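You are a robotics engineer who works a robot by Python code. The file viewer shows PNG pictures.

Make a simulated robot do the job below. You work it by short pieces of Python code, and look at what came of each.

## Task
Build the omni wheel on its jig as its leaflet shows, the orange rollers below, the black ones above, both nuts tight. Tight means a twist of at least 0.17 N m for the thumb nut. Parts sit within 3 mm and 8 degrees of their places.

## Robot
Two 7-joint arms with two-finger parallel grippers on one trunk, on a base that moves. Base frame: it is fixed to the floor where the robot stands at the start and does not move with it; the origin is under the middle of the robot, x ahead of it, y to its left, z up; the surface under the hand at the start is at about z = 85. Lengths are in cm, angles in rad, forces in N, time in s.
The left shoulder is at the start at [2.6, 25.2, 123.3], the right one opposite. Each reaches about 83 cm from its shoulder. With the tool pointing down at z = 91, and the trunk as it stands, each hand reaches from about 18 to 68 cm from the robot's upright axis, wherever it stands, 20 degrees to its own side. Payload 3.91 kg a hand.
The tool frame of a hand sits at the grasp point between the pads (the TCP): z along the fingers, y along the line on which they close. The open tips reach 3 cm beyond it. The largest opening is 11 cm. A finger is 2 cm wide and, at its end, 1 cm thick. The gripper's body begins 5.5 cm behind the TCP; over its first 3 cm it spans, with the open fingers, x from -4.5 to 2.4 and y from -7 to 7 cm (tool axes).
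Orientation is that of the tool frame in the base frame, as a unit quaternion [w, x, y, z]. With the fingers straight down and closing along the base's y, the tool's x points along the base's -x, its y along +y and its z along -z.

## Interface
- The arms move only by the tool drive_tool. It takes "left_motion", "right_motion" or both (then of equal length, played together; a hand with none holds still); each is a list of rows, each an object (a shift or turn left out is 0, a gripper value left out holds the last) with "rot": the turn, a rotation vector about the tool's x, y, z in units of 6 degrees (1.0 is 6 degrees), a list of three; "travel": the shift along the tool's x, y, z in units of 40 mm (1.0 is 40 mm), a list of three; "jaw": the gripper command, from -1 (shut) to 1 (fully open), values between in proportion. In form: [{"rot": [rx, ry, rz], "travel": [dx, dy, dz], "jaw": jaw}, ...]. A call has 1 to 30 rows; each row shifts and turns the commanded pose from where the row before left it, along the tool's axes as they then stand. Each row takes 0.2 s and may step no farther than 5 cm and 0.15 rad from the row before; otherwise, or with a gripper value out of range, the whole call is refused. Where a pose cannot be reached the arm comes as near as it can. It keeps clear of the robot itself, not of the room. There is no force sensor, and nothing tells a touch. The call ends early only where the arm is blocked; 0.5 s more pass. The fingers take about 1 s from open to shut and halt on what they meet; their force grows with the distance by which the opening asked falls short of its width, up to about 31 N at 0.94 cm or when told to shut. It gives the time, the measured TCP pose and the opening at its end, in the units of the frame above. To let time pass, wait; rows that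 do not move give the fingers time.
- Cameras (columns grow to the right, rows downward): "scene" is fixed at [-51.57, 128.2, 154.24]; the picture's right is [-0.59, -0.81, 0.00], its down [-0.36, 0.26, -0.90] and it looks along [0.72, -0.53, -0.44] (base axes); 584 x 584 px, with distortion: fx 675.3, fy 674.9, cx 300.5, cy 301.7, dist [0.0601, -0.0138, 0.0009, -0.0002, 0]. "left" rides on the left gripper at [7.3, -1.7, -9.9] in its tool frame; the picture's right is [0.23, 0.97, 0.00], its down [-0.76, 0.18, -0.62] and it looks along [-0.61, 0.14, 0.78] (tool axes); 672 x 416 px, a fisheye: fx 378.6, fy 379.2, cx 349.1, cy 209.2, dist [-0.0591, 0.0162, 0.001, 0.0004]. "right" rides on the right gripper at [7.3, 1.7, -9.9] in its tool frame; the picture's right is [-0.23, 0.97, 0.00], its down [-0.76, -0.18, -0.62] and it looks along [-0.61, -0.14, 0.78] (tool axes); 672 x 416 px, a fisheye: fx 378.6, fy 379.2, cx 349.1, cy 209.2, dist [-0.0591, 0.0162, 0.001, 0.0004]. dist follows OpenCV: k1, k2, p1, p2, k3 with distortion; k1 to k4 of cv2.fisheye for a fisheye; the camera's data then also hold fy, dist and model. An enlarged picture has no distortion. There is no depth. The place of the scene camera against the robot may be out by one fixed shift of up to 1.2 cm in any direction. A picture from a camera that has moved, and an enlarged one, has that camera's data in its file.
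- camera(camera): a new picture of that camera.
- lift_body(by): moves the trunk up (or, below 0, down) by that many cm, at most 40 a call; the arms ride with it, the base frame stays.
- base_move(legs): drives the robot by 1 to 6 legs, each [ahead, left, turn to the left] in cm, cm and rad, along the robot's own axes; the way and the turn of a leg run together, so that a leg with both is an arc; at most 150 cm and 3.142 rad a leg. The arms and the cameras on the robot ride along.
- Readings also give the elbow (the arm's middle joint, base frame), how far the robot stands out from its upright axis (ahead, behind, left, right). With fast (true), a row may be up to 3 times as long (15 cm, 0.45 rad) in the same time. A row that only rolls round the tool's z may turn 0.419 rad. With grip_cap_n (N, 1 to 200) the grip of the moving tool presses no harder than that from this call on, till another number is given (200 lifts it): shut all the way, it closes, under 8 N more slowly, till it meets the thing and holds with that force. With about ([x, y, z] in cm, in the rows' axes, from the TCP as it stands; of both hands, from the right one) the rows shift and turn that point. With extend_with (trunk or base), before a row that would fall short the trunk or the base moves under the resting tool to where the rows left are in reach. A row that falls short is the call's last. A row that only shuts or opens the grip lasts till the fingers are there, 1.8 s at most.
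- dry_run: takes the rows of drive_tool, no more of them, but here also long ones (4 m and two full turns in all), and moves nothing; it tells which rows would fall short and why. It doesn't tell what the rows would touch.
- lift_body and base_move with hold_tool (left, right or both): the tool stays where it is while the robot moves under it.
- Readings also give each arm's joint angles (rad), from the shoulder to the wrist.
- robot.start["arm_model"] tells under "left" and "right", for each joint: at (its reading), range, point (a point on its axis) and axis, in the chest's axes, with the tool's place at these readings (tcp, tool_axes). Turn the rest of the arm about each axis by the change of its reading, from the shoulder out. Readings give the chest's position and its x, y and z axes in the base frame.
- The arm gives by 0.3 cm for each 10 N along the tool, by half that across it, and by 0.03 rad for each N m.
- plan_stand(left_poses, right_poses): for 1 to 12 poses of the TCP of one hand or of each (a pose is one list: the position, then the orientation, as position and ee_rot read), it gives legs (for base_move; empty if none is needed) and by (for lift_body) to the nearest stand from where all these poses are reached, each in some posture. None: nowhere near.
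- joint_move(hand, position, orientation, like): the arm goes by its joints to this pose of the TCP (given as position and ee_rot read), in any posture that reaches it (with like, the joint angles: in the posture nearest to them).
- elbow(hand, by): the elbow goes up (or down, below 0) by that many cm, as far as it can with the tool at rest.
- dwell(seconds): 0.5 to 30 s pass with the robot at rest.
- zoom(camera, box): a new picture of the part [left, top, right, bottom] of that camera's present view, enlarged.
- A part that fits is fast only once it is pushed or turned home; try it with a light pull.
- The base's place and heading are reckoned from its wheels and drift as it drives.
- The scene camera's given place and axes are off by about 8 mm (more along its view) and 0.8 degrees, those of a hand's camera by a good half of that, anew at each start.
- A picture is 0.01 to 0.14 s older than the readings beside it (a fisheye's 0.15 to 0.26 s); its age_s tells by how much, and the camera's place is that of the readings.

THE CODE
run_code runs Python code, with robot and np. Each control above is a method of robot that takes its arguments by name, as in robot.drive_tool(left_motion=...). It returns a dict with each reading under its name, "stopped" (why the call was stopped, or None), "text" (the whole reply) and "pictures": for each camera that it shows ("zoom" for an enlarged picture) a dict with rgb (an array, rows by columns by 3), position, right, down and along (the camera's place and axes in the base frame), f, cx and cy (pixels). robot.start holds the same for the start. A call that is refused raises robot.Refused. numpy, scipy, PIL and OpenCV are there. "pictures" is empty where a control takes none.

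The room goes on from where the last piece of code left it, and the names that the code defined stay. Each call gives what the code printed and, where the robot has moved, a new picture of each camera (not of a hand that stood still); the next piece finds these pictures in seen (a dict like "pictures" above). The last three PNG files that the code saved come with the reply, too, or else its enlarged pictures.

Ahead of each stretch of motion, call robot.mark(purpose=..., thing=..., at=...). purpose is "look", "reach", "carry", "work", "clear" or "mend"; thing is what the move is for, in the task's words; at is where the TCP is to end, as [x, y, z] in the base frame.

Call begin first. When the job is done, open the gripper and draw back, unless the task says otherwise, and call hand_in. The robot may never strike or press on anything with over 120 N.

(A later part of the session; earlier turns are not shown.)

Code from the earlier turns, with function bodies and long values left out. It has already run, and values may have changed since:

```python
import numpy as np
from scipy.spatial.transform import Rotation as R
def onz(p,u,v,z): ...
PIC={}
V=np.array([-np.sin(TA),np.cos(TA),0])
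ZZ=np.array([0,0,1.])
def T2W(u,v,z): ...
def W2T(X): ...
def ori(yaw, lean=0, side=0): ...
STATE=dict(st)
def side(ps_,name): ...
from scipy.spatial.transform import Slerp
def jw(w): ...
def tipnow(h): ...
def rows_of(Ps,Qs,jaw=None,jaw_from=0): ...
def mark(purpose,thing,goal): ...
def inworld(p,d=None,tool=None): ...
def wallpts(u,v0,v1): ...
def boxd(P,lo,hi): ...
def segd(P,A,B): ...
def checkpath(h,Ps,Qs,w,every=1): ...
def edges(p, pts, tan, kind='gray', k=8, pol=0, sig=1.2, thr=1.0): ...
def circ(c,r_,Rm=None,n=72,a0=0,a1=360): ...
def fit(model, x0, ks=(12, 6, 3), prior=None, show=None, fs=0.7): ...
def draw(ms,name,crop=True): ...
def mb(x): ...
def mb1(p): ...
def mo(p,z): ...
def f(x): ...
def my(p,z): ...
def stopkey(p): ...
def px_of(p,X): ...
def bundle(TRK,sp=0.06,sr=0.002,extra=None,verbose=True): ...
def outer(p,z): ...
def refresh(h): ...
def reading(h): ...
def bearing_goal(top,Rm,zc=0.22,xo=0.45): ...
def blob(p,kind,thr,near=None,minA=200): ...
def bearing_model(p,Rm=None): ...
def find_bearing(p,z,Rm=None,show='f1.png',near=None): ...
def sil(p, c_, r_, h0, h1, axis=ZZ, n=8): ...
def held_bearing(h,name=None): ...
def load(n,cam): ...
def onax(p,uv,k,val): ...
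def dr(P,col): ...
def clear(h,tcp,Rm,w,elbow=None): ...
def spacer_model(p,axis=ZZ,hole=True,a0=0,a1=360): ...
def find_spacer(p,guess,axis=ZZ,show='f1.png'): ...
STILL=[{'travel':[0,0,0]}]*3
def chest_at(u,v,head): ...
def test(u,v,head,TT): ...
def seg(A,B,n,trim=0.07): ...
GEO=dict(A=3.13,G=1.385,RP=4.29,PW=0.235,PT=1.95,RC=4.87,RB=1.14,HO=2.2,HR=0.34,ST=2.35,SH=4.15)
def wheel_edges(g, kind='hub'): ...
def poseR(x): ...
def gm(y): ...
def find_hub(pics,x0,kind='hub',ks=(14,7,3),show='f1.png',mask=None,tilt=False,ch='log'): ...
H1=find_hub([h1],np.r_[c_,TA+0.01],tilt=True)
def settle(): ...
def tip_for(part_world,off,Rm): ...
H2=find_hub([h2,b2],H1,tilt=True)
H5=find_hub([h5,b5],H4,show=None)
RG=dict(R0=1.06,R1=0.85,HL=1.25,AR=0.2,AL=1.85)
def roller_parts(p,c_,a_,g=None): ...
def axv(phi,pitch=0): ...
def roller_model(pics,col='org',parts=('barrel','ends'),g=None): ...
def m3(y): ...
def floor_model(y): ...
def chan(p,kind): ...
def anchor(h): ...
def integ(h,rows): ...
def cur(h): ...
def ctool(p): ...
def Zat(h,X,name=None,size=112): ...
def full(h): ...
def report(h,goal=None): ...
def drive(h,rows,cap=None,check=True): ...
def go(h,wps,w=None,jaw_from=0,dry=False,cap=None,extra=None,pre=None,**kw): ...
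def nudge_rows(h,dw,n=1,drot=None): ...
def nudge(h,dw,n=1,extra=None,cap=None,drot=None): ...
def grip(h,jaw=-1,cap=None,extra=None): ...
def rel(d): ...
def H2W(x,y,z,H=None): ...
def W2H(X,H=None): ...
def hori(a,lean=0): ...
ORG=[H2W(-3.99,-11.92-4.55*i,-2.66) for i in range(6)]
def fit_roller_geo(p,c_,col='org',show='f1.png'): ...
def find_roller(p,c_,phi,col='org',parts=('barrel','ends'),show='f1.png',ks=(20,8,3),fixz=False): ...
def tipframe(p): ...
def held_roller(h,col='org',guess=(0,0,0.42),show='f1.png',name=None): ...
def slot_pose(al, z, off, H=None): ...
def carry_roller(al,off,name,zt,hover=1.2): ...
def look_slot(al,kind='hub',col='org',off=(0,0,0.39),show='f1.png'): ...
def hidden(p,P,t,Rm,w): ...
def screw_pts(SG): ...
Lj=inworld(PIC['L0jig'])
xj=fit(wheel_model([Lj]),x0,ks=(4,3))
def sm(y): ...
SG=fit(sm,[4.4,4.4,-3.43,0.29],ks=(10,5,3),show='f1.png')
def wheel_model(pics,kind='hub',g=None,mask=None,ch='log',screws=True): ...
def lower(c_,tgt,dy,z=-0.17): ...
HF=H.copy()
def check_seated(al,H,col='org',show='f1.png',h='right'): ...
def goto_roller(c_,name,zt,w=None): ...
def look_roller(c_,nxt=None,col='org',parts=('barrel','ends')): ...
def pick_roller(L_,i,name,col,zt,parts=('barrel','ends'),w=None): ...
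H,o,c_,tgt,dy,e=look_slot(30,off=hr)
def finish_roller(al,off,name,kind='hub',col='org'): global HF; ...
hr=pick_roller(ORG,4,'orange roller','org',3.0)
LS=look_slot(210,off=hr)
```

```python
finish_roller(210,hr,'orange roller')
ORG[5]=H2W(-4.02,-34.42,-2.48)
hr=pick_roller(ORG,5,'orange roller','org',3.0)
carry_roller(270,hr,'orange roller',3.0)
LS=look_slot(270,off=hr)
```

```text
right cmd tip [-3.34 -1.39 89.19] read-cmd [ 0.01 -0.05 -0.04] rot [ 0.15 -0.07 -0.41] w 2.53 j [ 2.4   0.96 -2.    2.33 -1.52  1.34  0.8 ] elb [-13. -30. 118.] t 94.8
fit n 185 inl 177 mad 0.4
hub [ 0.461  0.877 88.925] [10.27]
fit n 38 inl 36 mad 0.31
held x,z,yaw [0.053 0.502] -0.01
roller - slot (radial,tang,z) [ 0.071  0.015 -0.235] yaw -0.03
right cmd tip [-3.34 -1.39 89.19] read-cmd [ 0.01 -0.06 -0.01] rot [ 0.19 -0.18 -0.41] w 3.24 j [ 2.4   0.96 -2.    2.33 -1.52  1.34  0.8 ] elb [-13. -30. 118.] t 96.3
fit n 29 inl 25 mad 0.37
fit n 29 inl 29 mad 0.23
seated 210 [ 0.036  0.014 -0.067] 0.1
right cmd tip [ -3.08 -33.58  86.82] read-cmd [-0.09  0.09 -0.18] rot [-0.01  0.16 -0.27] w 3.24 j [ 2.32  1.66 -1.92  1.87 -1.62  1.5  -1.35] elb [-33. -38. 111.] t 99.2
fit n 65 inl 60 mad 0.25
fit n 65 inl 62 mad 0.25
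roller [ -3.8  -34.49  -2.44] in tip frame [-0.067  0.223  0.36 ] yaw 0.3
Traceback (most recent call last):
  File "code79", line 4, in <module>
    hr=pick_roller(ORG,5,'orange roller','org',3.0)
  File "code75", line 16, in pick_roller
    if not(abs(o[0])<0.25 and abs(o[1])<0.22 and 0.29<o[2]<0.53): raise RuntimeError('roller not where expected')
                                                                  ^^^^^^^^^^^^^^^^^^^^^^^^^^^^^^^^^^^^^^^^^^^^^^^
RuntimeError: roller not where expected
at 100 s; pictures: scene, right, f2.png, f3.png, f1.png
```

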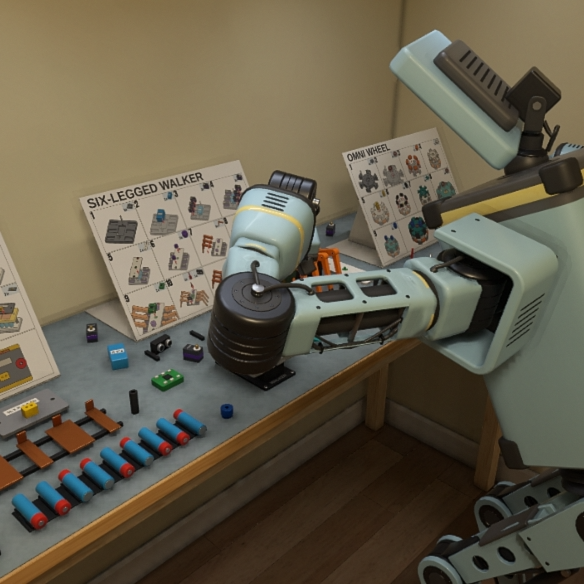

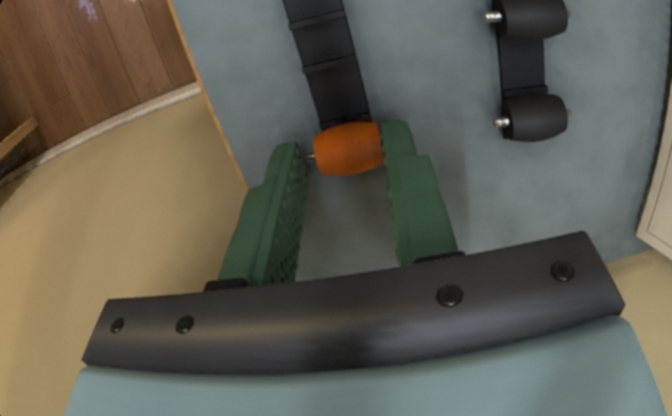

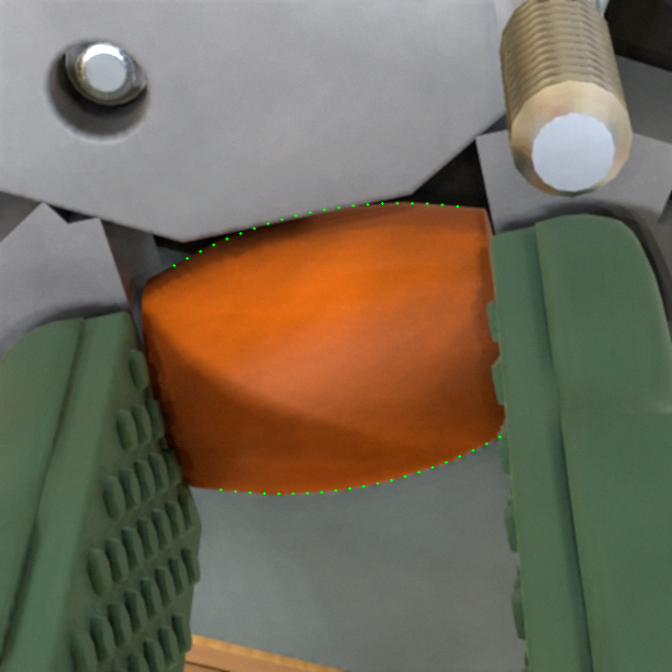

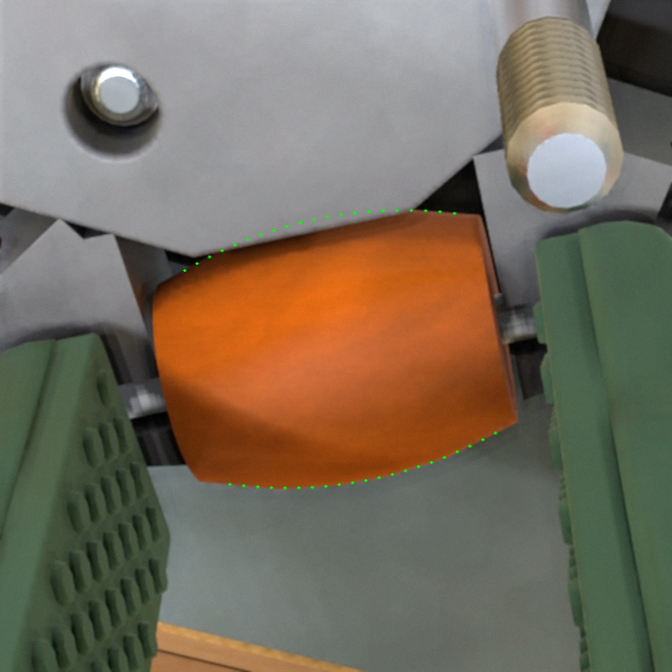

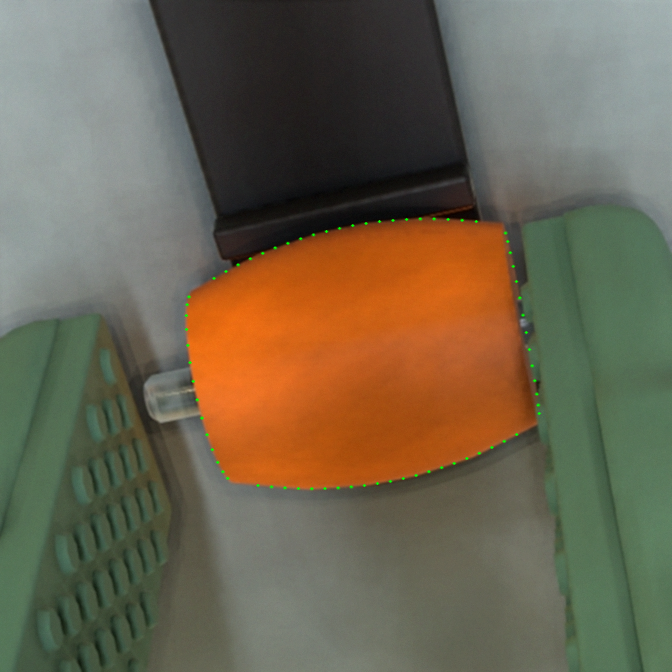

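```python
drive('right',[{'travel':[0,0.2/4,-0.04/4]},{'jaw':-1}]+STILL[:2])
hr=held_roller('right','org',guess=(-0.07,0,0.4),show=None)
assert 2.42<STATE['right_width']<2.64
carry_roller(270,hr,'orange roller',3.0)
LS=look_slot(270,off=hr)
```

```text
right cmd tip [ -2.88 -33.58  86.86] read-cmd [ 0.07  0.07 -0.06] rot [-0.    0.   -0.27] w 2.52 j [ 2.32  1.66 -1.92  1.87 -1.62  1.5  -1.34] elb [-34. -38. 111.] t 101.1
fit n 41 inl 40 mad 0.26
held x,z,yaw [-0.093  0.465] -0.37
right cmd tip [ 0.51 -3.32 90.57] read-cmd [ 0.05  0.12 -0.3 ] rot [ 0.    0.   -0.27] w 2.52 j [ 2.3   1.   -1.84  2.19 -1.51  1.44 -0.39] elb [-14. -30. 116.] t 103.8
fit n 188 inl 177 mad 0.37
hub [ 0.454  0.842 89.012] [10.355]
fit n 36 inl 34 mad 0.3
held x,z,yaw [-0.096  0.468] -0.27
roller - slot (radial,tang,z) [-0.044  0.     1.087] yaw -0.14
at 104 s; pictures: scene, right, f1.png, f2.png
```

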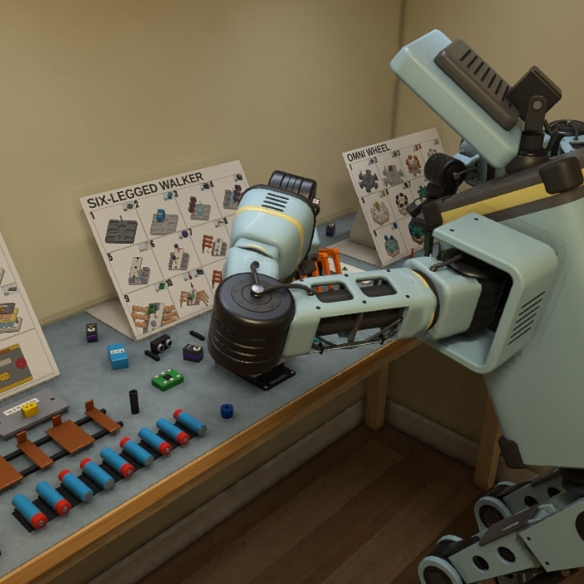

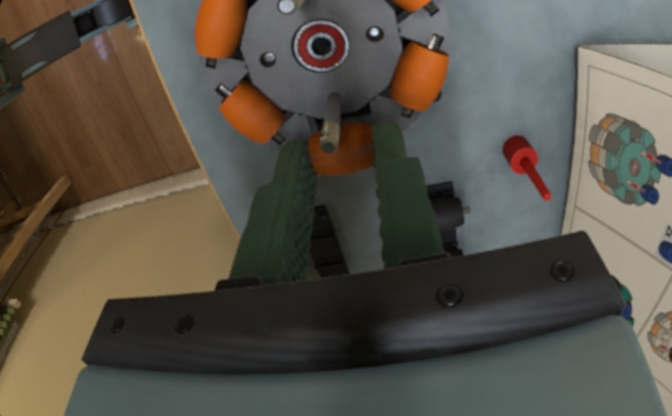

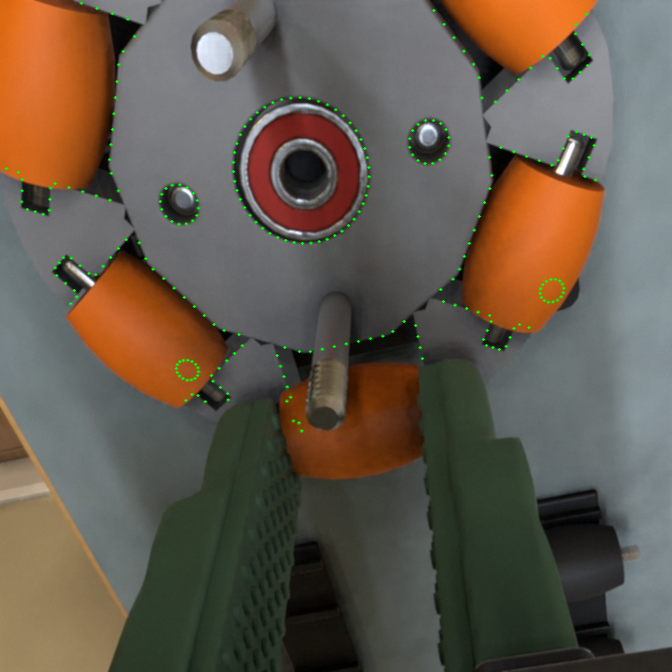

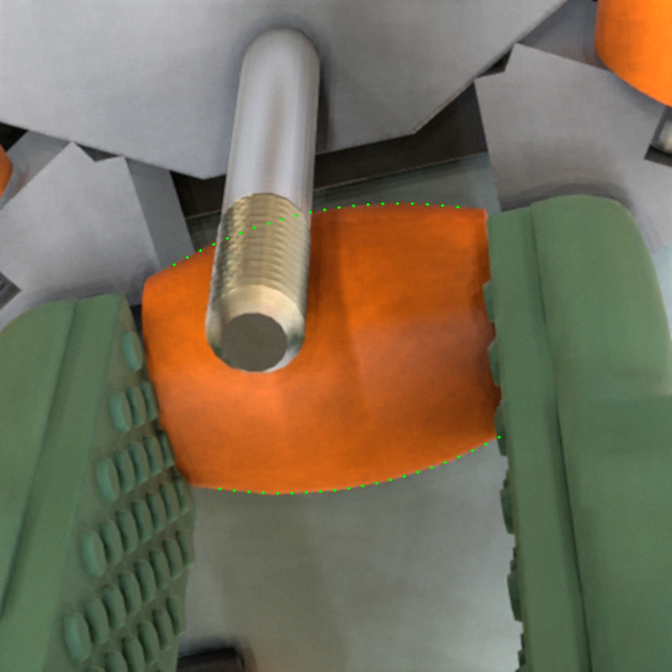

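```python
finish_roller(270,hr,'orange roller')
anchor('left')
wl=Zat('left',T2W(3.3,22.4,87.1),'L20w',size=112);side([wl],'s.png')
Lw=inworld(PIC['L0white'])
c_=onz(Lw,310,366,87.15);h1_=onz(Lw,294,288,87.15);h2_=onz(Lw,324,440,87.15);aw=np.arctan2(*(h2_-h1_)[1::-1])-np.pi/2
xw=find_hub([Lw],np.r_[c_,aw],'white',ks=(8,4,3),show='f1.png')
names=['A','G','RP','PW','PT','RB','ST','HR']
y_=fit(lambda y:wheel_model([Lw],'white',g={**GEO,**dict(zip(names,y))})(xw),[GEO[n] for n in names],ks=(4,3));print(dict(zip(names,y_.round(3))))
print('rel hub',W2H(xw[:3],xj),np.degrees(xw[3]-xj[3]))
```

```text
right cmd tip [ 0.51 -3.36 89.31] read-cmd [-0.18  0.1   0.14] rot [ 0.    0.   -0.27] w 2.52 j [ 2.27  1.   -1.85  2.19 -1.54  1.42 -0.39] elb [-14. -31. 116.] t 105.2
fit n 180 inl 166 mad 0.42
hub [ 0.486  0.84  88.908] [10.309]
fit n 33 inl 32 mad 0.37
held x,z,yaw [-0.08   0.444] -0.31
roller - slot (radial,tang,z) [-0.018 -0.029 -0.043] yaw -0.13
right cmd tip [ 0.51 -3.36 89.31] read-cmd [-0.18  0.1   0.13] rot [ 0.    0.   -0.27] w 3.24 j [ 2.27  1.   -1.85  2.19 -1.54  1.42 -0.39] elb [-13. -30. 116.] t 106.7
fit n 26 inl 26 mad 0.25
fit n 26 inl 26 mad 0.26
seated 270 [-0.024 -0.039 -0.036] 0.1
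fit n 334 inl 334 mad 0.25
white [ 2.967 21.547 87.334] [-56.807]
fit n 334 inl 334 mad 0.25
{'A': np.float64(3.142), 'G': np.float64(1.376), 'RP': np.float64(4.299), 'PW': np.float64(0.234), 'PT': np.float64(1.953), 'RB': np.float64(1.142), 'ST': np.float64(2.351), 'HR': np.float64(0.353)}
rel hub [ 3.097 21.278 -1.607] -66.96670036816178
at 107 s; pictures: scene, right, f3.png, s.png, f1.png
```

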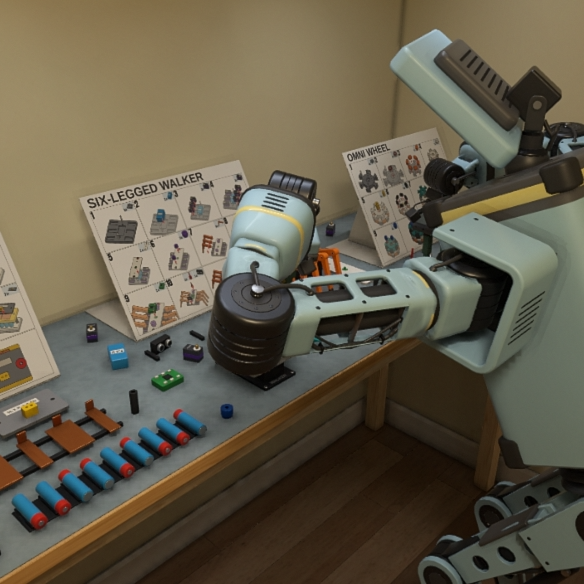

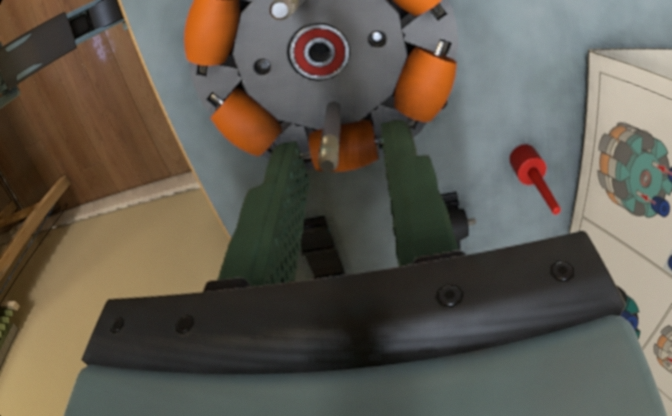

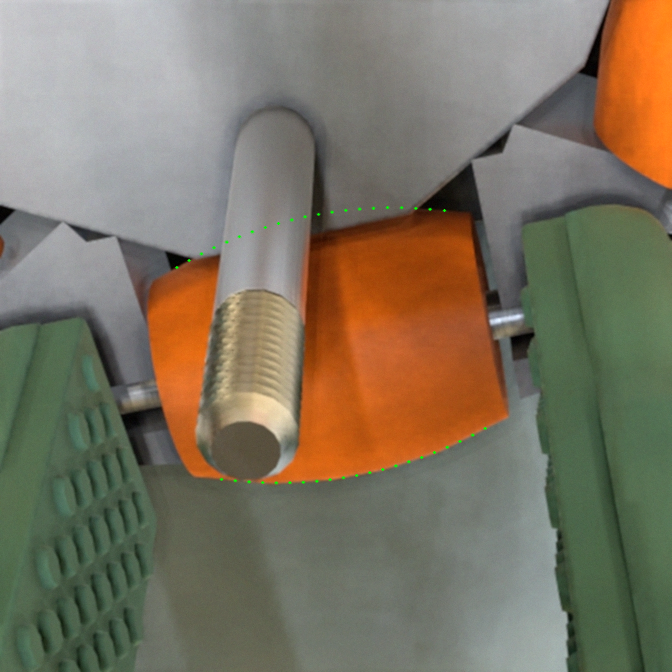

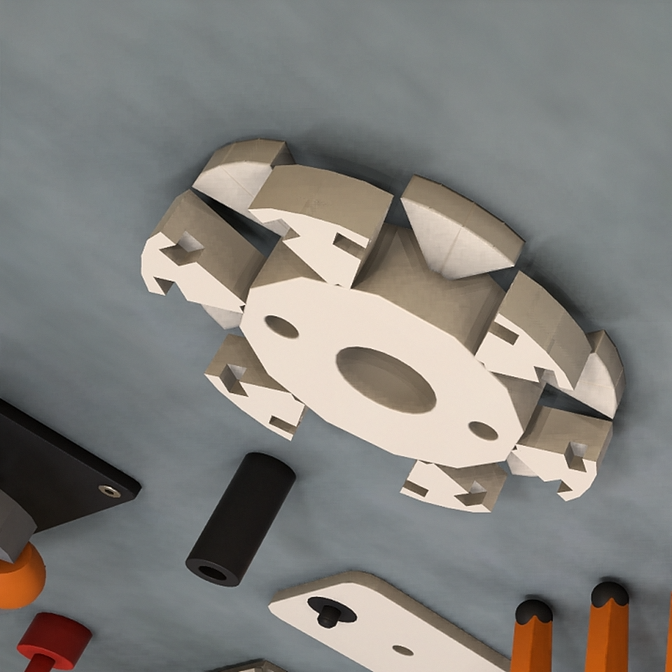

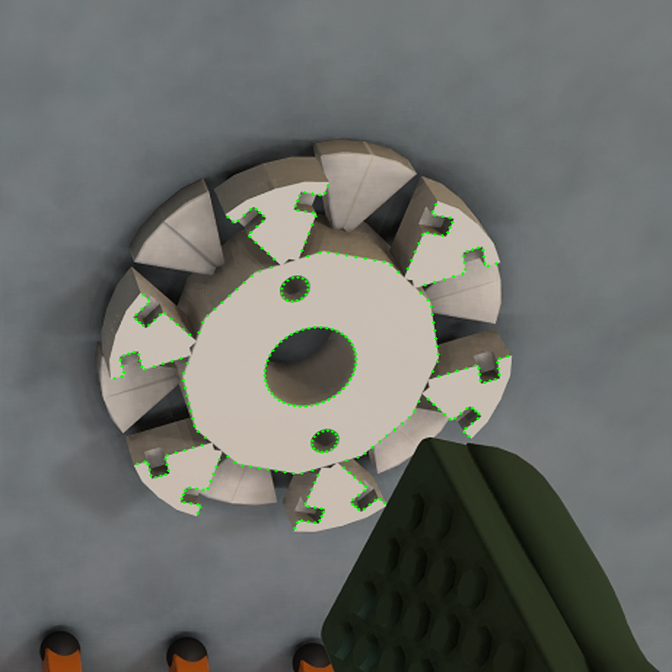

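```python
GEO['white']={**{k:v for k,v in GEO.items() if not isinstance(v,dict)},'RB':1.142,'HR':0.353}
_wm=wheel_model
def wheel_model(pics,kind='hub',g=None,mask=None,ch='log',screws=True): return _wm(pics,kind,g or GEO.get(kind,GEO),mask,ch,screws)
c_=onz(wl,386,380,HF[2]-1.6);print(W2H(c_))
WP=np.r_[H2W(3.097,21.278,-1.607),HF[3]+np.radians(-66.97)]
gw=hori(-96.97);t,Rm=tipnow('right')
g1=(WP[:3]+1.0*ZZ,gw)
mark('reach','white middle plate',(WP[:3]-1.2*ZZ,gw))
wp=[(t+6.2*ZZ,Rm),(WP[:3]+7.0*ZZ-3.5*V,gw),(WP[:3]+3.5*ZZ,gw),g1]
go('right',wp,blend=2.5,step=4.5,w=7.4,jaw_from=2);settle()
wr=Zat('right',WP[:3],'R21w',size=270)
def vis(p,H,h='right'):
    t,Rm=tipframe(p);return lambda P:~hidden(p,R.from_euler('z',H[3]).apply(P)+H[:3],t,Rm,STATE[h+'_width'])
WP=find_hub([wr],WP,'white',mask=vis(wr,WP));t,Rm=tipframe(wr);print(Rm.inv().apply(WP[:3]-t))
```

```text
[ 2.845 21.55  -1.6  ]
right cmd tip [ 3.28 22.18 88.3 ] read-cmd [0.11 0.11 0.03] rot [ 0.24  0.09 -0.31] w 7.41 j [ 2.22  0.21 -1.79  1.73 -1.44  1.36  0.06] elb [ -1.  -8. 116.] t 109.1
fit n 303 inl 300 mad 0.47
white [ 3.054 22.144 87.173] [-56.263]
[-0.066 -0.222  1.125]
at 110 s; pictures: scene, right, f1.png
```

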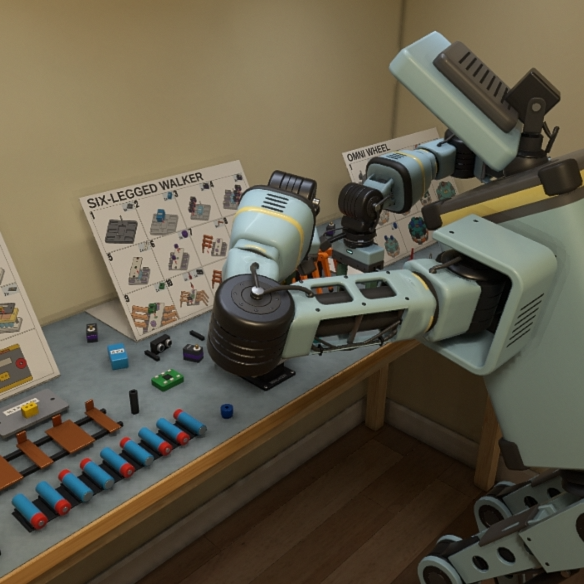

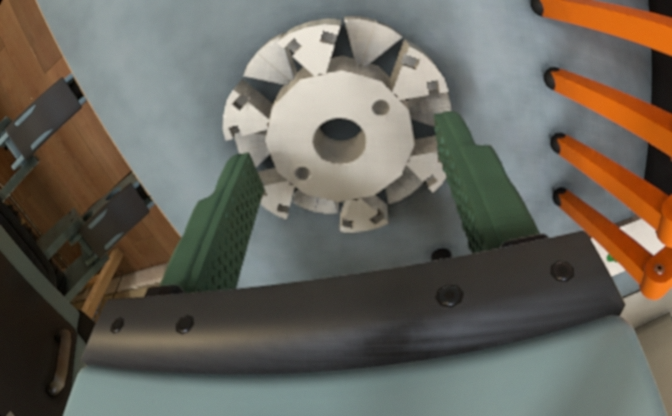

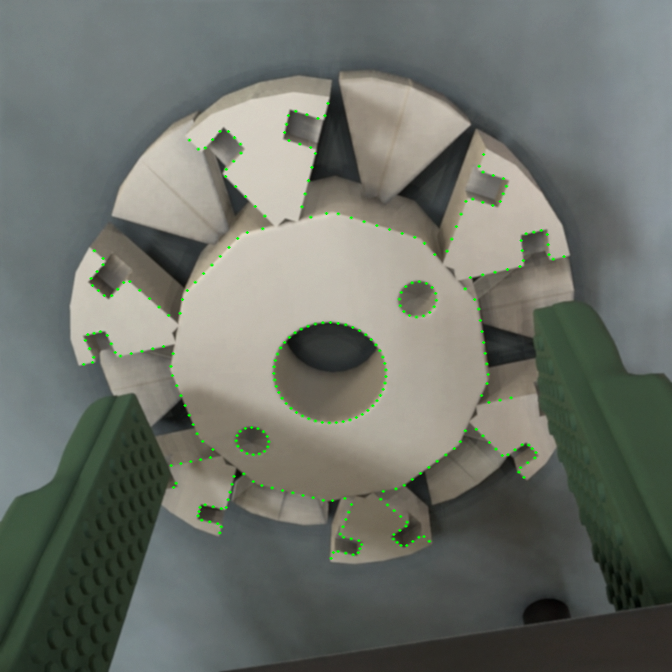

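```python
gw=ori(np.degrees(WP[3])+60-90+0.2)
go('right',[(WP[:3]+0.3*ZZ,gw),(WP[:3]-1.2*ZZ,gw)],step=1.5,blend=0.4);settle()
wr=Zat('right',WP[:3],'R22w',size=290);WP=find_hub([wr],WP,'white',mask=vis(wr,WP),show=None);t,Rm=tipframe(wr);o=Rm.inv().apply(WP[:3]-t);print(o)
assert abs(o[0])<0.2 and abs(o[1])<0.3
grip('right',-1,cap=26,extra=STILL[:2])
def held_plate(h,kind,guess,show='f1.png',size=290,ch='log'):
    # guess: (offset in tip frame, plate yaw relative to tool yaw)
    t,Rm=tipnow(h);a=Zat(h,t+Rm.apply(guess[0]),size=size);t,Rm=tipframe(a);ty=np.arctan2(*Rm.apply([0,1,0])[1::-1])
    G=np.r_[t+Rm.apply(guess[0]),ty+guess[1]];x=find_hub([a],G,kind,mask=vis(a,G,h),show=show,tilt=True,ks=(10,5,3),ch=ch)
    o=Rm.inv().apply(x[:3]-t);print('held',o.round(3),'yaw',np.degrees(x[3]-ty).round(2),'tilt',np.degrees(x[4:]).round(2));return (o,x[3]-ty),x
hw,xw=held_plate('right','white',(o,np.radians(-60)))
```

```text
right cmd tip [ 3.05 22.14 85.97] read-cmd [0.14 0.08 0.05] rot [ 0.16  0.17 -0.37] w 7.41 j [ 2.18  0.2  -1.82  1.74 -1.49  1.33  0.06] elb [ -1.  -8. 115.] t 110.4
fit n 305 inl 300 mad 0.46
white [ 3.051 22.224 87.143] [-56.218]
[ 0.083 -0.014 -1.17 ]
right cmd tip [ 3.05 22.14 85.97] read-cmd [0.14 0.06 0.07] rot [ 0.16  0.17 -0.37] w 6.25 j [ 2.18  0.21 -1.82  1.74 -1.49  1.33  0.06] elb [ -1.  -8. 115.] t 112.1
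fit n 274 inl 270 mad 0.49
fit n 274 inl 270 mad 0.47
white [ 3.057 22.229 87.134] [-56.232   0.159   0.069]
held [ 0.089 -0.009 -1.161] yaw -59.98 tilt [0.16 0.07]
at 112 s; pictures: scene, right, f1.png
```

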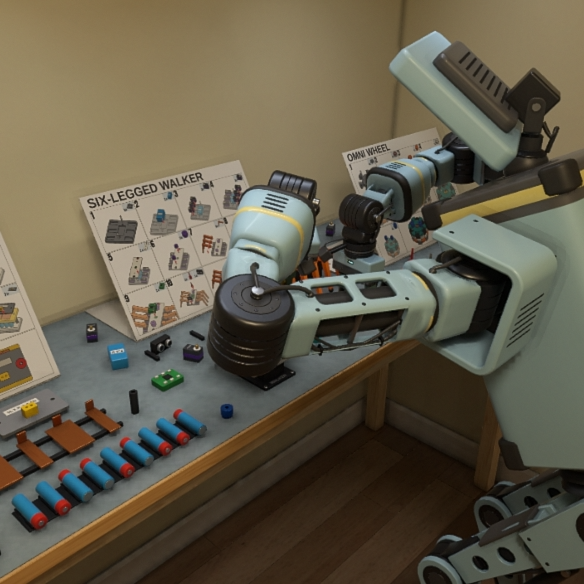

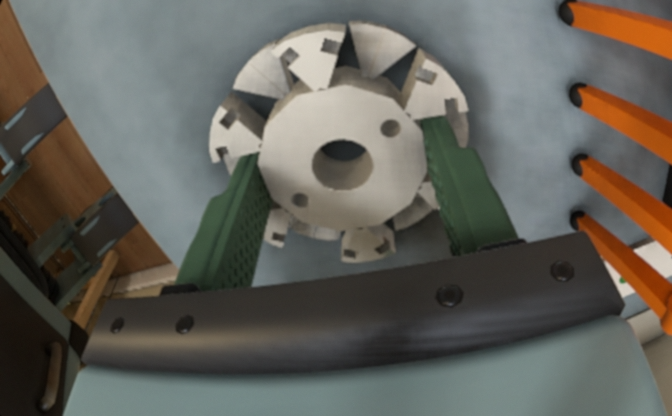

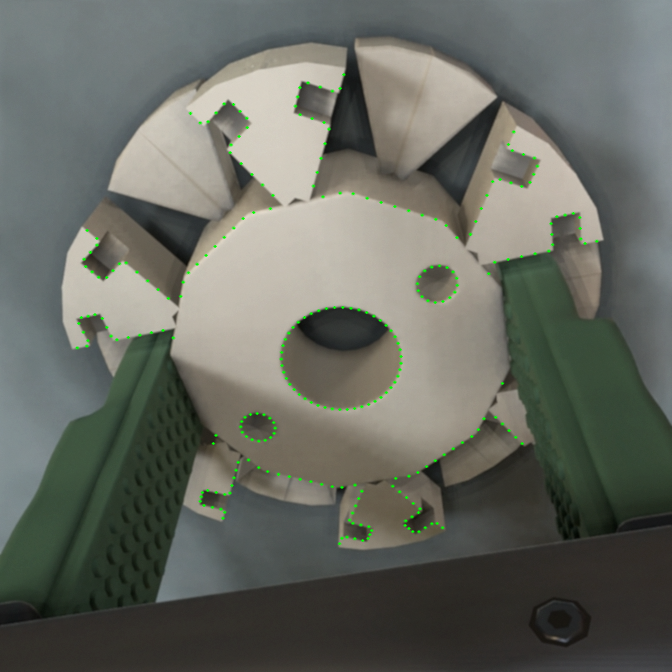

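```python
a=Zat('right',xw[:3],size=130);yaw_=np.degrees(np.arctan2(*(xw[:3]-a['position'])[1::-1]))
WT=fit(lambda y:[(a,*circ(xw[:3]-y[0]*ZZ,1.142,R.from_euler('z',yaw_,degrees=True),a0=-35,a1=35,n=24),'gray',0)],[2.4],ks=(12,5,3))[0];print('thickness',WT)
h5=inworld(PIC['R14h']);h1=inworld(PIC['R10h'])
def studs(y,views=((h5,H5),(h1,H1))):
    return [(p,*circ(H2W(0,s_*y[0],y[1],H),y[2],n=20),'gray',0) for p,H in views for s_ in(1,-1)]
SY=fit(studs,[2.35,4.17,0.17],ks=(8,4,3),show='f2.png');print(SY)
```

```text
fit n 24 inl 24 mad 0.24
thickness 2.2449504133541587
fit n 68 inl 65 mad 0.26
[2.349 4.269 0.196]
at 112 s; pictures: f2.png
```

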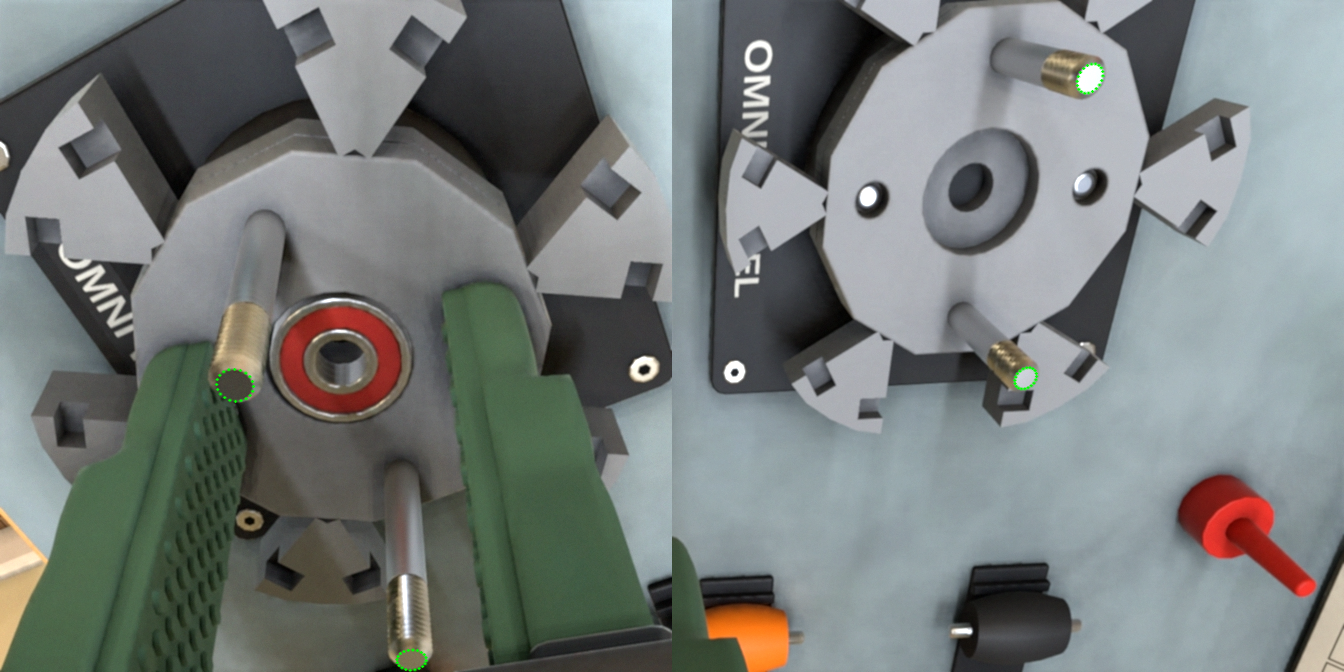

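```python
WT=2.25;SH=4.27
def plate_goal(held,top,yaw):
    ty=yaw-held[1];Rm=ori(np.degrees(ty)-90);return np.array(top)-Rm.apply(held[0]),Rm
t,Rm=tipnow('right')
gh_=plate_goal(hw,HF[:3]+(SH+0.5+WT)*ZZ,HF[3])
mark('carry','white middle plate',plate_goal(hw,HF[:3]+WT*ZZ,HF[3]))
sl=Slerp([0,1],R.concatenate([Rm,gh_[1]]))
wp=[(t+4.5*ZZ,Rm),(np.r_[(t-6*V)[:2],gh_[0][2]+1.6],sl(0.3)),(gh_[0]+1.6*ZZ+0.3*V,gh_[1]),gh_]
go('right',wp,blend=3,step=3.8);settle()
hw2,xw=held_plate('right','white',hw,show='f2.png')
hp=Zat('right',HF[:3]+np.array([0,0,1.0]),'R23h',size=270);hl=Zat('left',HF[:3]+3*ZZ,'L23h',size=80);side([hp,hl],'s.png')
```

```text
right cmd tip [ 0.55  0.83 94.76] read-cmd [0.11 0.12 0.09] rot [-0.09  0.13 -0.49] w 6.25 j [ 2.28  0.88 -1.68  2.15 -1.42  1.54 -1.34] elb [-11. -27. 117.] t 114.9
fit n 266 inl 266 mad 0.27
fit n 267 inl 264 mad 0.27
white [ 0.476  0.866 95.924] [ 9.852 -0.106  0.133]
held [ 0.084 -0.007 -1.16 ] yaw -59.97 tilt [-0.11  0.13]
at 115 s; pictures: scene, right, f2.png, s.png
```

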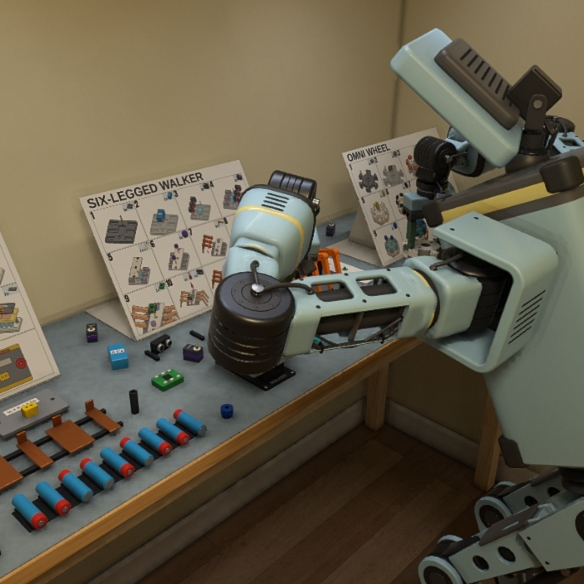

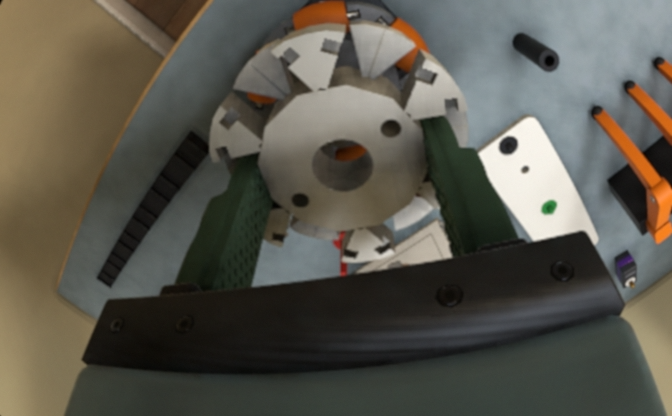

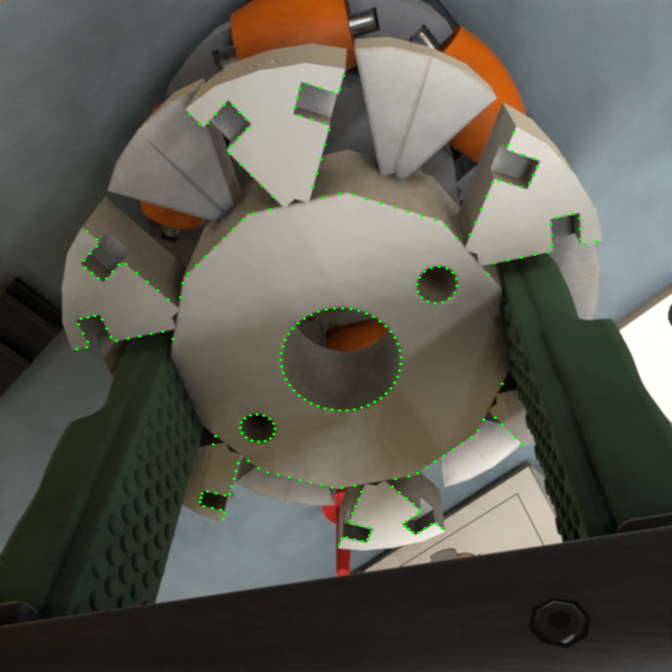

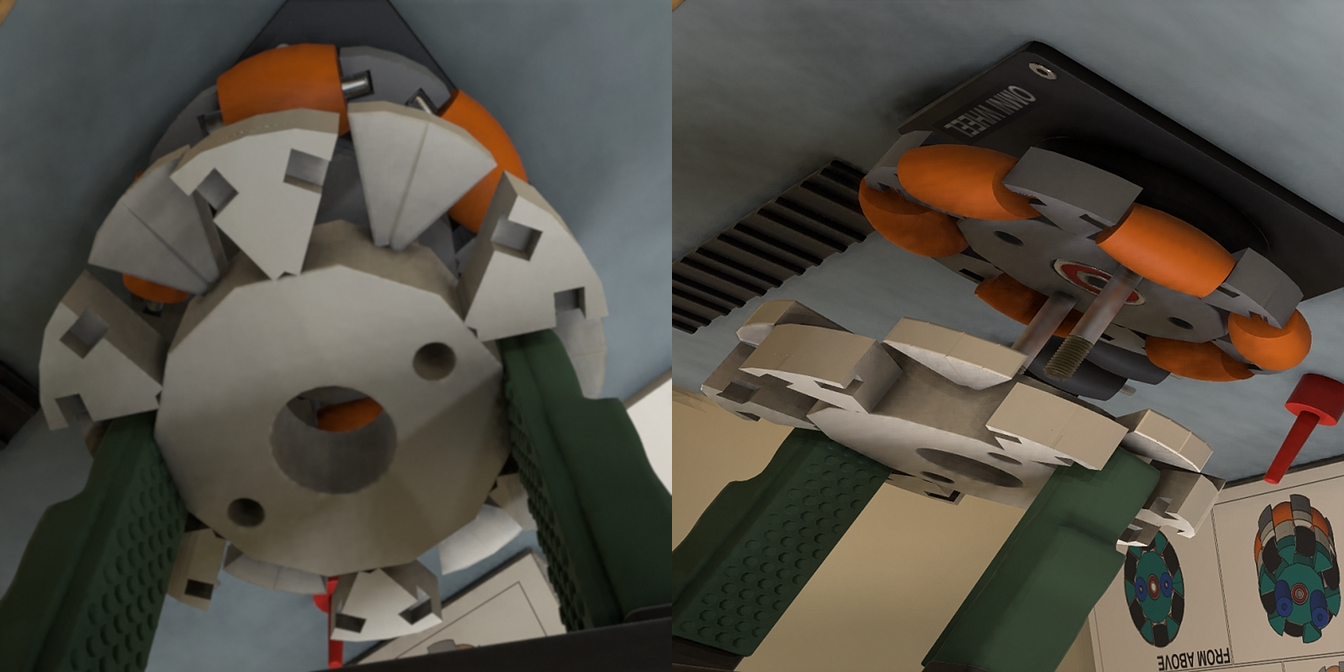

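```python
def jig_pts(JG):
    P=[];T=[]
    for k in range(4):
        a_,t_=seg([JG[0],-4.4,JG[1]],[JG[0],4.4,JG[1]],30);Rz=R.from_euler('z',90*k,degrees=True);P.append(Rz.apply(a_));T.append(Rz.apply(t_))
    return np.vstack(P),np.vstack(T)
def jig_sil(p,H,JG):
    # outline of the jig's plate: bottom edge on sides facing the camera, top edge elsewhere
    P=[];T=[];o=W2H(p['position'],H)
    for k in range(4):
        Rz=R.from_euler('z',90*k,degrees=True);z=JG[2] if Rz.inv().apply(o)[0]>JG[0] else JG[1]
        a_,t_=seg([JG[0],-4.4,z],[JG[0],4.4,z],30);P.append(Rz.apply(a_));T.append(Rz.apply(t_))
    return np.vstack(P),np.vstack(T)
def under_disc(p,P,c_,z0,z1,r_=5.25):
    o=np.array(p['position']);hid=np.zeros(len(P),bool)
    for z in np.linspace(z0,z1,5):
        X=o+(P-o)*((z-o[2])/(P[:,2]-o[2]))[:,None];hid|=np.linalg.norm((X-c_)[:,:2],axis=1)<r_
    return hid
views=[(Lj,xj),(inworld(PIC['R10h']),H1),(inworld(PIC['R11h']),H2),(inworld(PIC['R14h']),H5)]
def jm(y):
    L_=[]
    for p,x in views:
        P,T=jig_sil(p,x,y);P=poseR(x).apply(P)+x[:3];m=~under_disc(p,P,x[:3],x[2]-1.5,x[2]);L_.append((p,P[m],poseR(x).apply(T)[m],'gray',-1))
    return L_
m0=[~under_disc(p,poseR(x).apply(jig_sil(p,x,[5,-3.45,-3.9])[0])+x[:3],x[:3],x[2]-1.5,x[2]) for p,x in views]
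def jm(y): return [(p,(poseR(x).apply(jig_sil(p,x,y)[0])+x[:3])[m],poseR(x).apply(jig_sil(p,x,y)[1])[m],'gray',-1) for (p,x),m in zip(views,m0)]
JG=fit(jm,[5,-3.45,-3.9],ks=(10,5,3),prior=lambda y:np.array([(y[2]+3.9)/0.05]));print(JG)
def base_model(p,H0,discs,kind='hub',dz=0):
    # visible hub edges, screws and jig outline
    Rm0=poseR(H0);t,Rm=tipframe(p) if 'tool' in p else (None,None);parts=[]
    for (P,T),ch,pol in((wheel_edges(GEO),'log',0),(screw_pts(SG),'gray',1),(jig_sil(p,H0,JG),'gray',-1)):
        Wp=Rm0.apply(P)+H0[:3];m=np.ones(len(P),bool)
        for c_,z0,z1 in discs: m&=~under_disc(p,Wp,c_,z0,z1)
        if ch=='gray': m&=~under_disc(p,Wp,H0[:3],H0[2]-1.4,H0[2]+0.4,5.45)
        if t is not None: m&=~hidden(p,Wp,t,Rm,p['w'])
        if m.any(): parts.append((P[m],T[m],ch,pol))
    return lambda x:[(p,poseR(x).apply(P)+x[:3],poseR(x).apply(T),ch,pol) for P,T,ch,pol in parts]
hp2=Zat('right',HF[:3]+np.array([0,0,-6.0]),'R23h2',size=200)
bm=base_model(hp2,HF,[(xw[:3],xw[2]-WT,xw[2])])
Hn=fit(bm,HF,ks=(10,5,3),prior=lambda x:np.array([(x[2]-HF[2])/0.03]),show='f1.png');print(W2T(Hn[:3]),np.degrees(Hn[3]),'plate-hub',W2H(xw[:3],Hn),np.degrees(xw[3]-Hn[3]))
```

```text
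fit n 118 inl 111 mad 0.5
[ 5.    -3.497 -3.946]
fit n 16 inl 15 mad 0.36
[ 0.519  0.838 88.902] 12.517768631858619 plate-hub [-0.041  0.029  7.023] -2.665462704699694
at 115 s; pictures: f1.png
```

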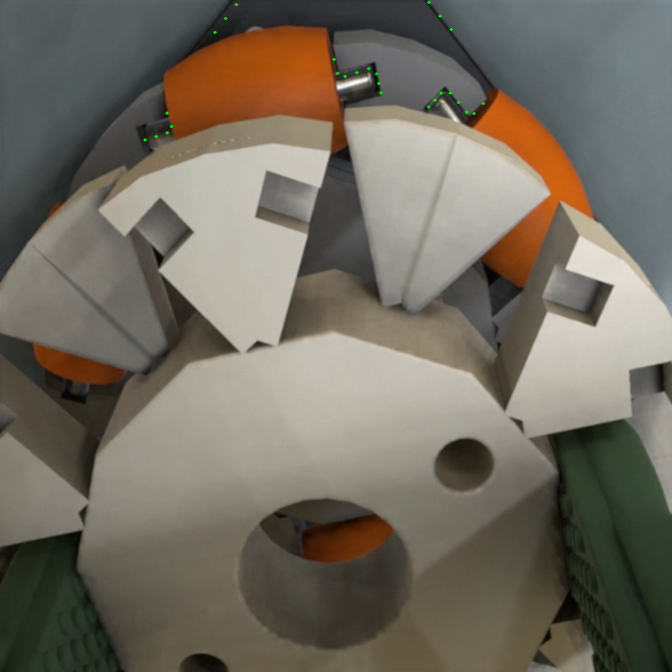

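```python
hp3=Zat('right',H2W(-2.6,3.2,0),'R23h3',size=130)
def pocket_pts(ids,n=7):
    P=[];T=[];g=GEO
    for al,s_ in ids:
        Rz=R.from_euler('z',al,degrees=True);RP,PW,PT,G=g['RP'],g['PW'],g['PT'],g['G']
        for A_,B_ in(([RP-PW,s_*G,0],[RP-PW,s_*PT,0]),([RP+PW,s_*G,0],[RP+PW,s_*PT,0]),([RP-PW,s_*PT,0],[RP+PW,s_*PT,0]),([RP+PW,s_*G,0],[4.87,s_*G,0])):
            a_,t_=seg(A_,B_,n,0.06);P.append(Rz.apply(a_));T.append(Rz.apply(t_))
    return np.vstack(P),np.vstack(T)
P_,T_=pocket_pts([(150,-1),(90,1),(150,1)])
def pm(x):
    X=np.r_[x[:2],HF[2],np.radians(10.4)];return [(hp3,poseR(X).apply(P_)+X[:3],poseR(X).apply(T_),'log',0)]
xy=fit(pm,HF[:2],ks=(14,7,3),show='f1.png');Hn=np.r_[xy,HF[2],np.radians(10.4)];print(W2T(Hn[:3]),'plate-hub',W2H(xw[:3],Hn),np.degrees(xw[3]-Hn[3]))
hl=Zat('left',HF[:3]+3*ZZ,'L23h',size=80)
P2,T2=wheel_edges(GEO['white'],'white');m2=(P2[:,1]>-1)
def both(y):
    Hh=np.r_[y[:3],y[3]];Wp=np.r_[Hh[:3]+R.from_euler('z',y[3]).apply([y[4],y[5],7.02]),y[3]+y[6]]
    PS,TS=screw_pts(SG);PJ,TJ=jig_sil(hl,Hh,JG);P1,T1=wheel_edges(GEO)
    r1=np.linalg.norm(P1[:,:2],axis=1);m1=(r1<2.6)|(P1[:,1]>3.3)
    L_=[(hl,poseR(Hh).apply(P)+Hh[:3],poseR(Hh).apply(T),ch,pol) for P,T,ch,pol in((P1[m1],T1[m1],'log',0),(PS[32:48],TS[32:48],'gray',1),(PJ[30:90],TJ[30:90],'gray',-1))]
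    L_.append((hl,*circ(H2W(0,2.35,SH,Hh),0.196,n=12),'gray',0))
    return L_+[(hl,poseR(Wp).apply(P2[m2])+Wp[:3],poseR(Wp).apply(T2[m2]),'gray',0)]
c_=onz(hl,1098-672,282,HF[2]);print(W2T(c_))
yb_=fit(both,np.r_[c_,np.radians(10.4),0,0,0],ks=(10,6,4,3),show='f2.png',prior=lambda y:np.array([(y[2]-HF[2])/0.05]));print(W2T(yb_[:3]),np.degrees(yb_[3]),yb_[4:6],np.degrees(yb_[6]))
```

```text
fit n 67 inl 64 mad 0.58
[ 0.328  0.771 88.905] plate-hub [0.15  0.092 7.02 ] -0.547694072841076
[ 0.316  1.224 88.905]
fit n 336 inl 295 mad 0.47
[ 0.465  0.881 88.799] 11.212025328264412 [ 0.103 -0.11 ] -1.4406911191553142
at 115 s; pictures: f1.png, f2.png
```

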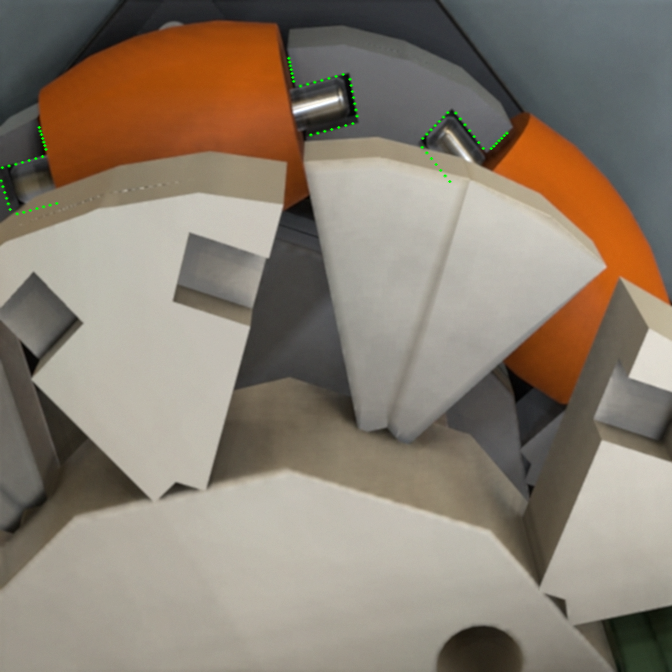

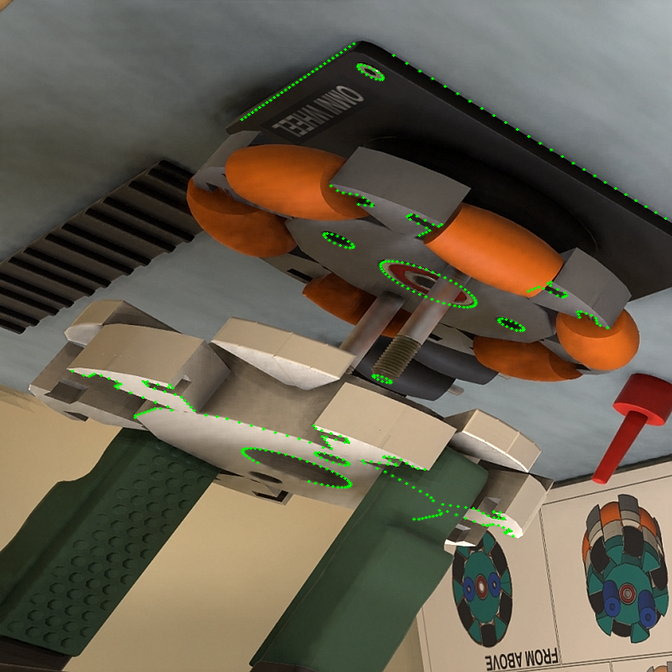

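```python
def corr_descend(h,dxy,dyaw,dz1,dz2,n2=2,about=None):
    t,Rm=tipnow(h);Rz=R.from_euler('z',dyaw);R1=Rz*Rm;p0_=cur(h)[0]
    t1=t+np.r_[dxy[:2],0]
    if about is not None: t1=t1+(Rz.apply(t-about)-(t-about))
    pa=t1-dz1*ZZ-R1.apply([0,0,3]);Ps=[p0_,pa]+[pa-(dz2-dz1)*(i+1)/n2*ZZ for i in range(n2)]
    drive(h,rows_of(np.array(Ps),R.concatenate([Rm]+[R1]*(n2+1))));settle()
corr_descend('right',R.from_euler('z',HF[3]).apply([-0.13,-0.07,0]),np.radians(0.7),0.15,1.2,n2=3)
hw2,xw=held_plate('right','white',hw,show=None)
hp3=Zat('right',H2W(-2.6,3.2,0),'R24h3',size=130);hl=Zat('left',HF[:3]+3*ZZ,'L24h',size=80);side([hp3,hl],'s.png')
yb2=fit(lambda y:both(np.r_[yb_[:4],y[0],yb_[5],yb_[6]+np.radians(0.7)])[:-1]+[(hl,poseR(np.r_[0,0,0,xw[3]]).apply(P2[m2])+H2W(y[0],yb_[5]-0.07,y[1],yb_),poseR(np.r_[0,0,0,xw[3]]).apply(T2[m2]),'gray',0)],[0,5.82],ks=(8,4,3));print('left view: u, height',yb2)
```

```text
right cmd tip [ 0.42  0.76 93.56] read-cmd [ 0.02 -0.03  0.05] rot [-0.09  0.13 -0.27] w 6.25 j [ 2.25  0.89 -1.69  2.17 -1.45  1.53 -1.35] elb [-11. -28. 117.] t 116.7
fit n 270 inl 269 mad 0.27
fit n 270 inl 268 mad 0.26
white [ 0.348  0.793 94.726] [10.889 -0.073  0.21 ]
held [ 0.085 -0.006 -1.162] yaw -59.97 tilt [-0.07  0.21]
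fit n 328 inl 280 mad 0.5
left view: u, height [-0.129  5.787]
at 117 s; pictures: scene, right, s.png
```

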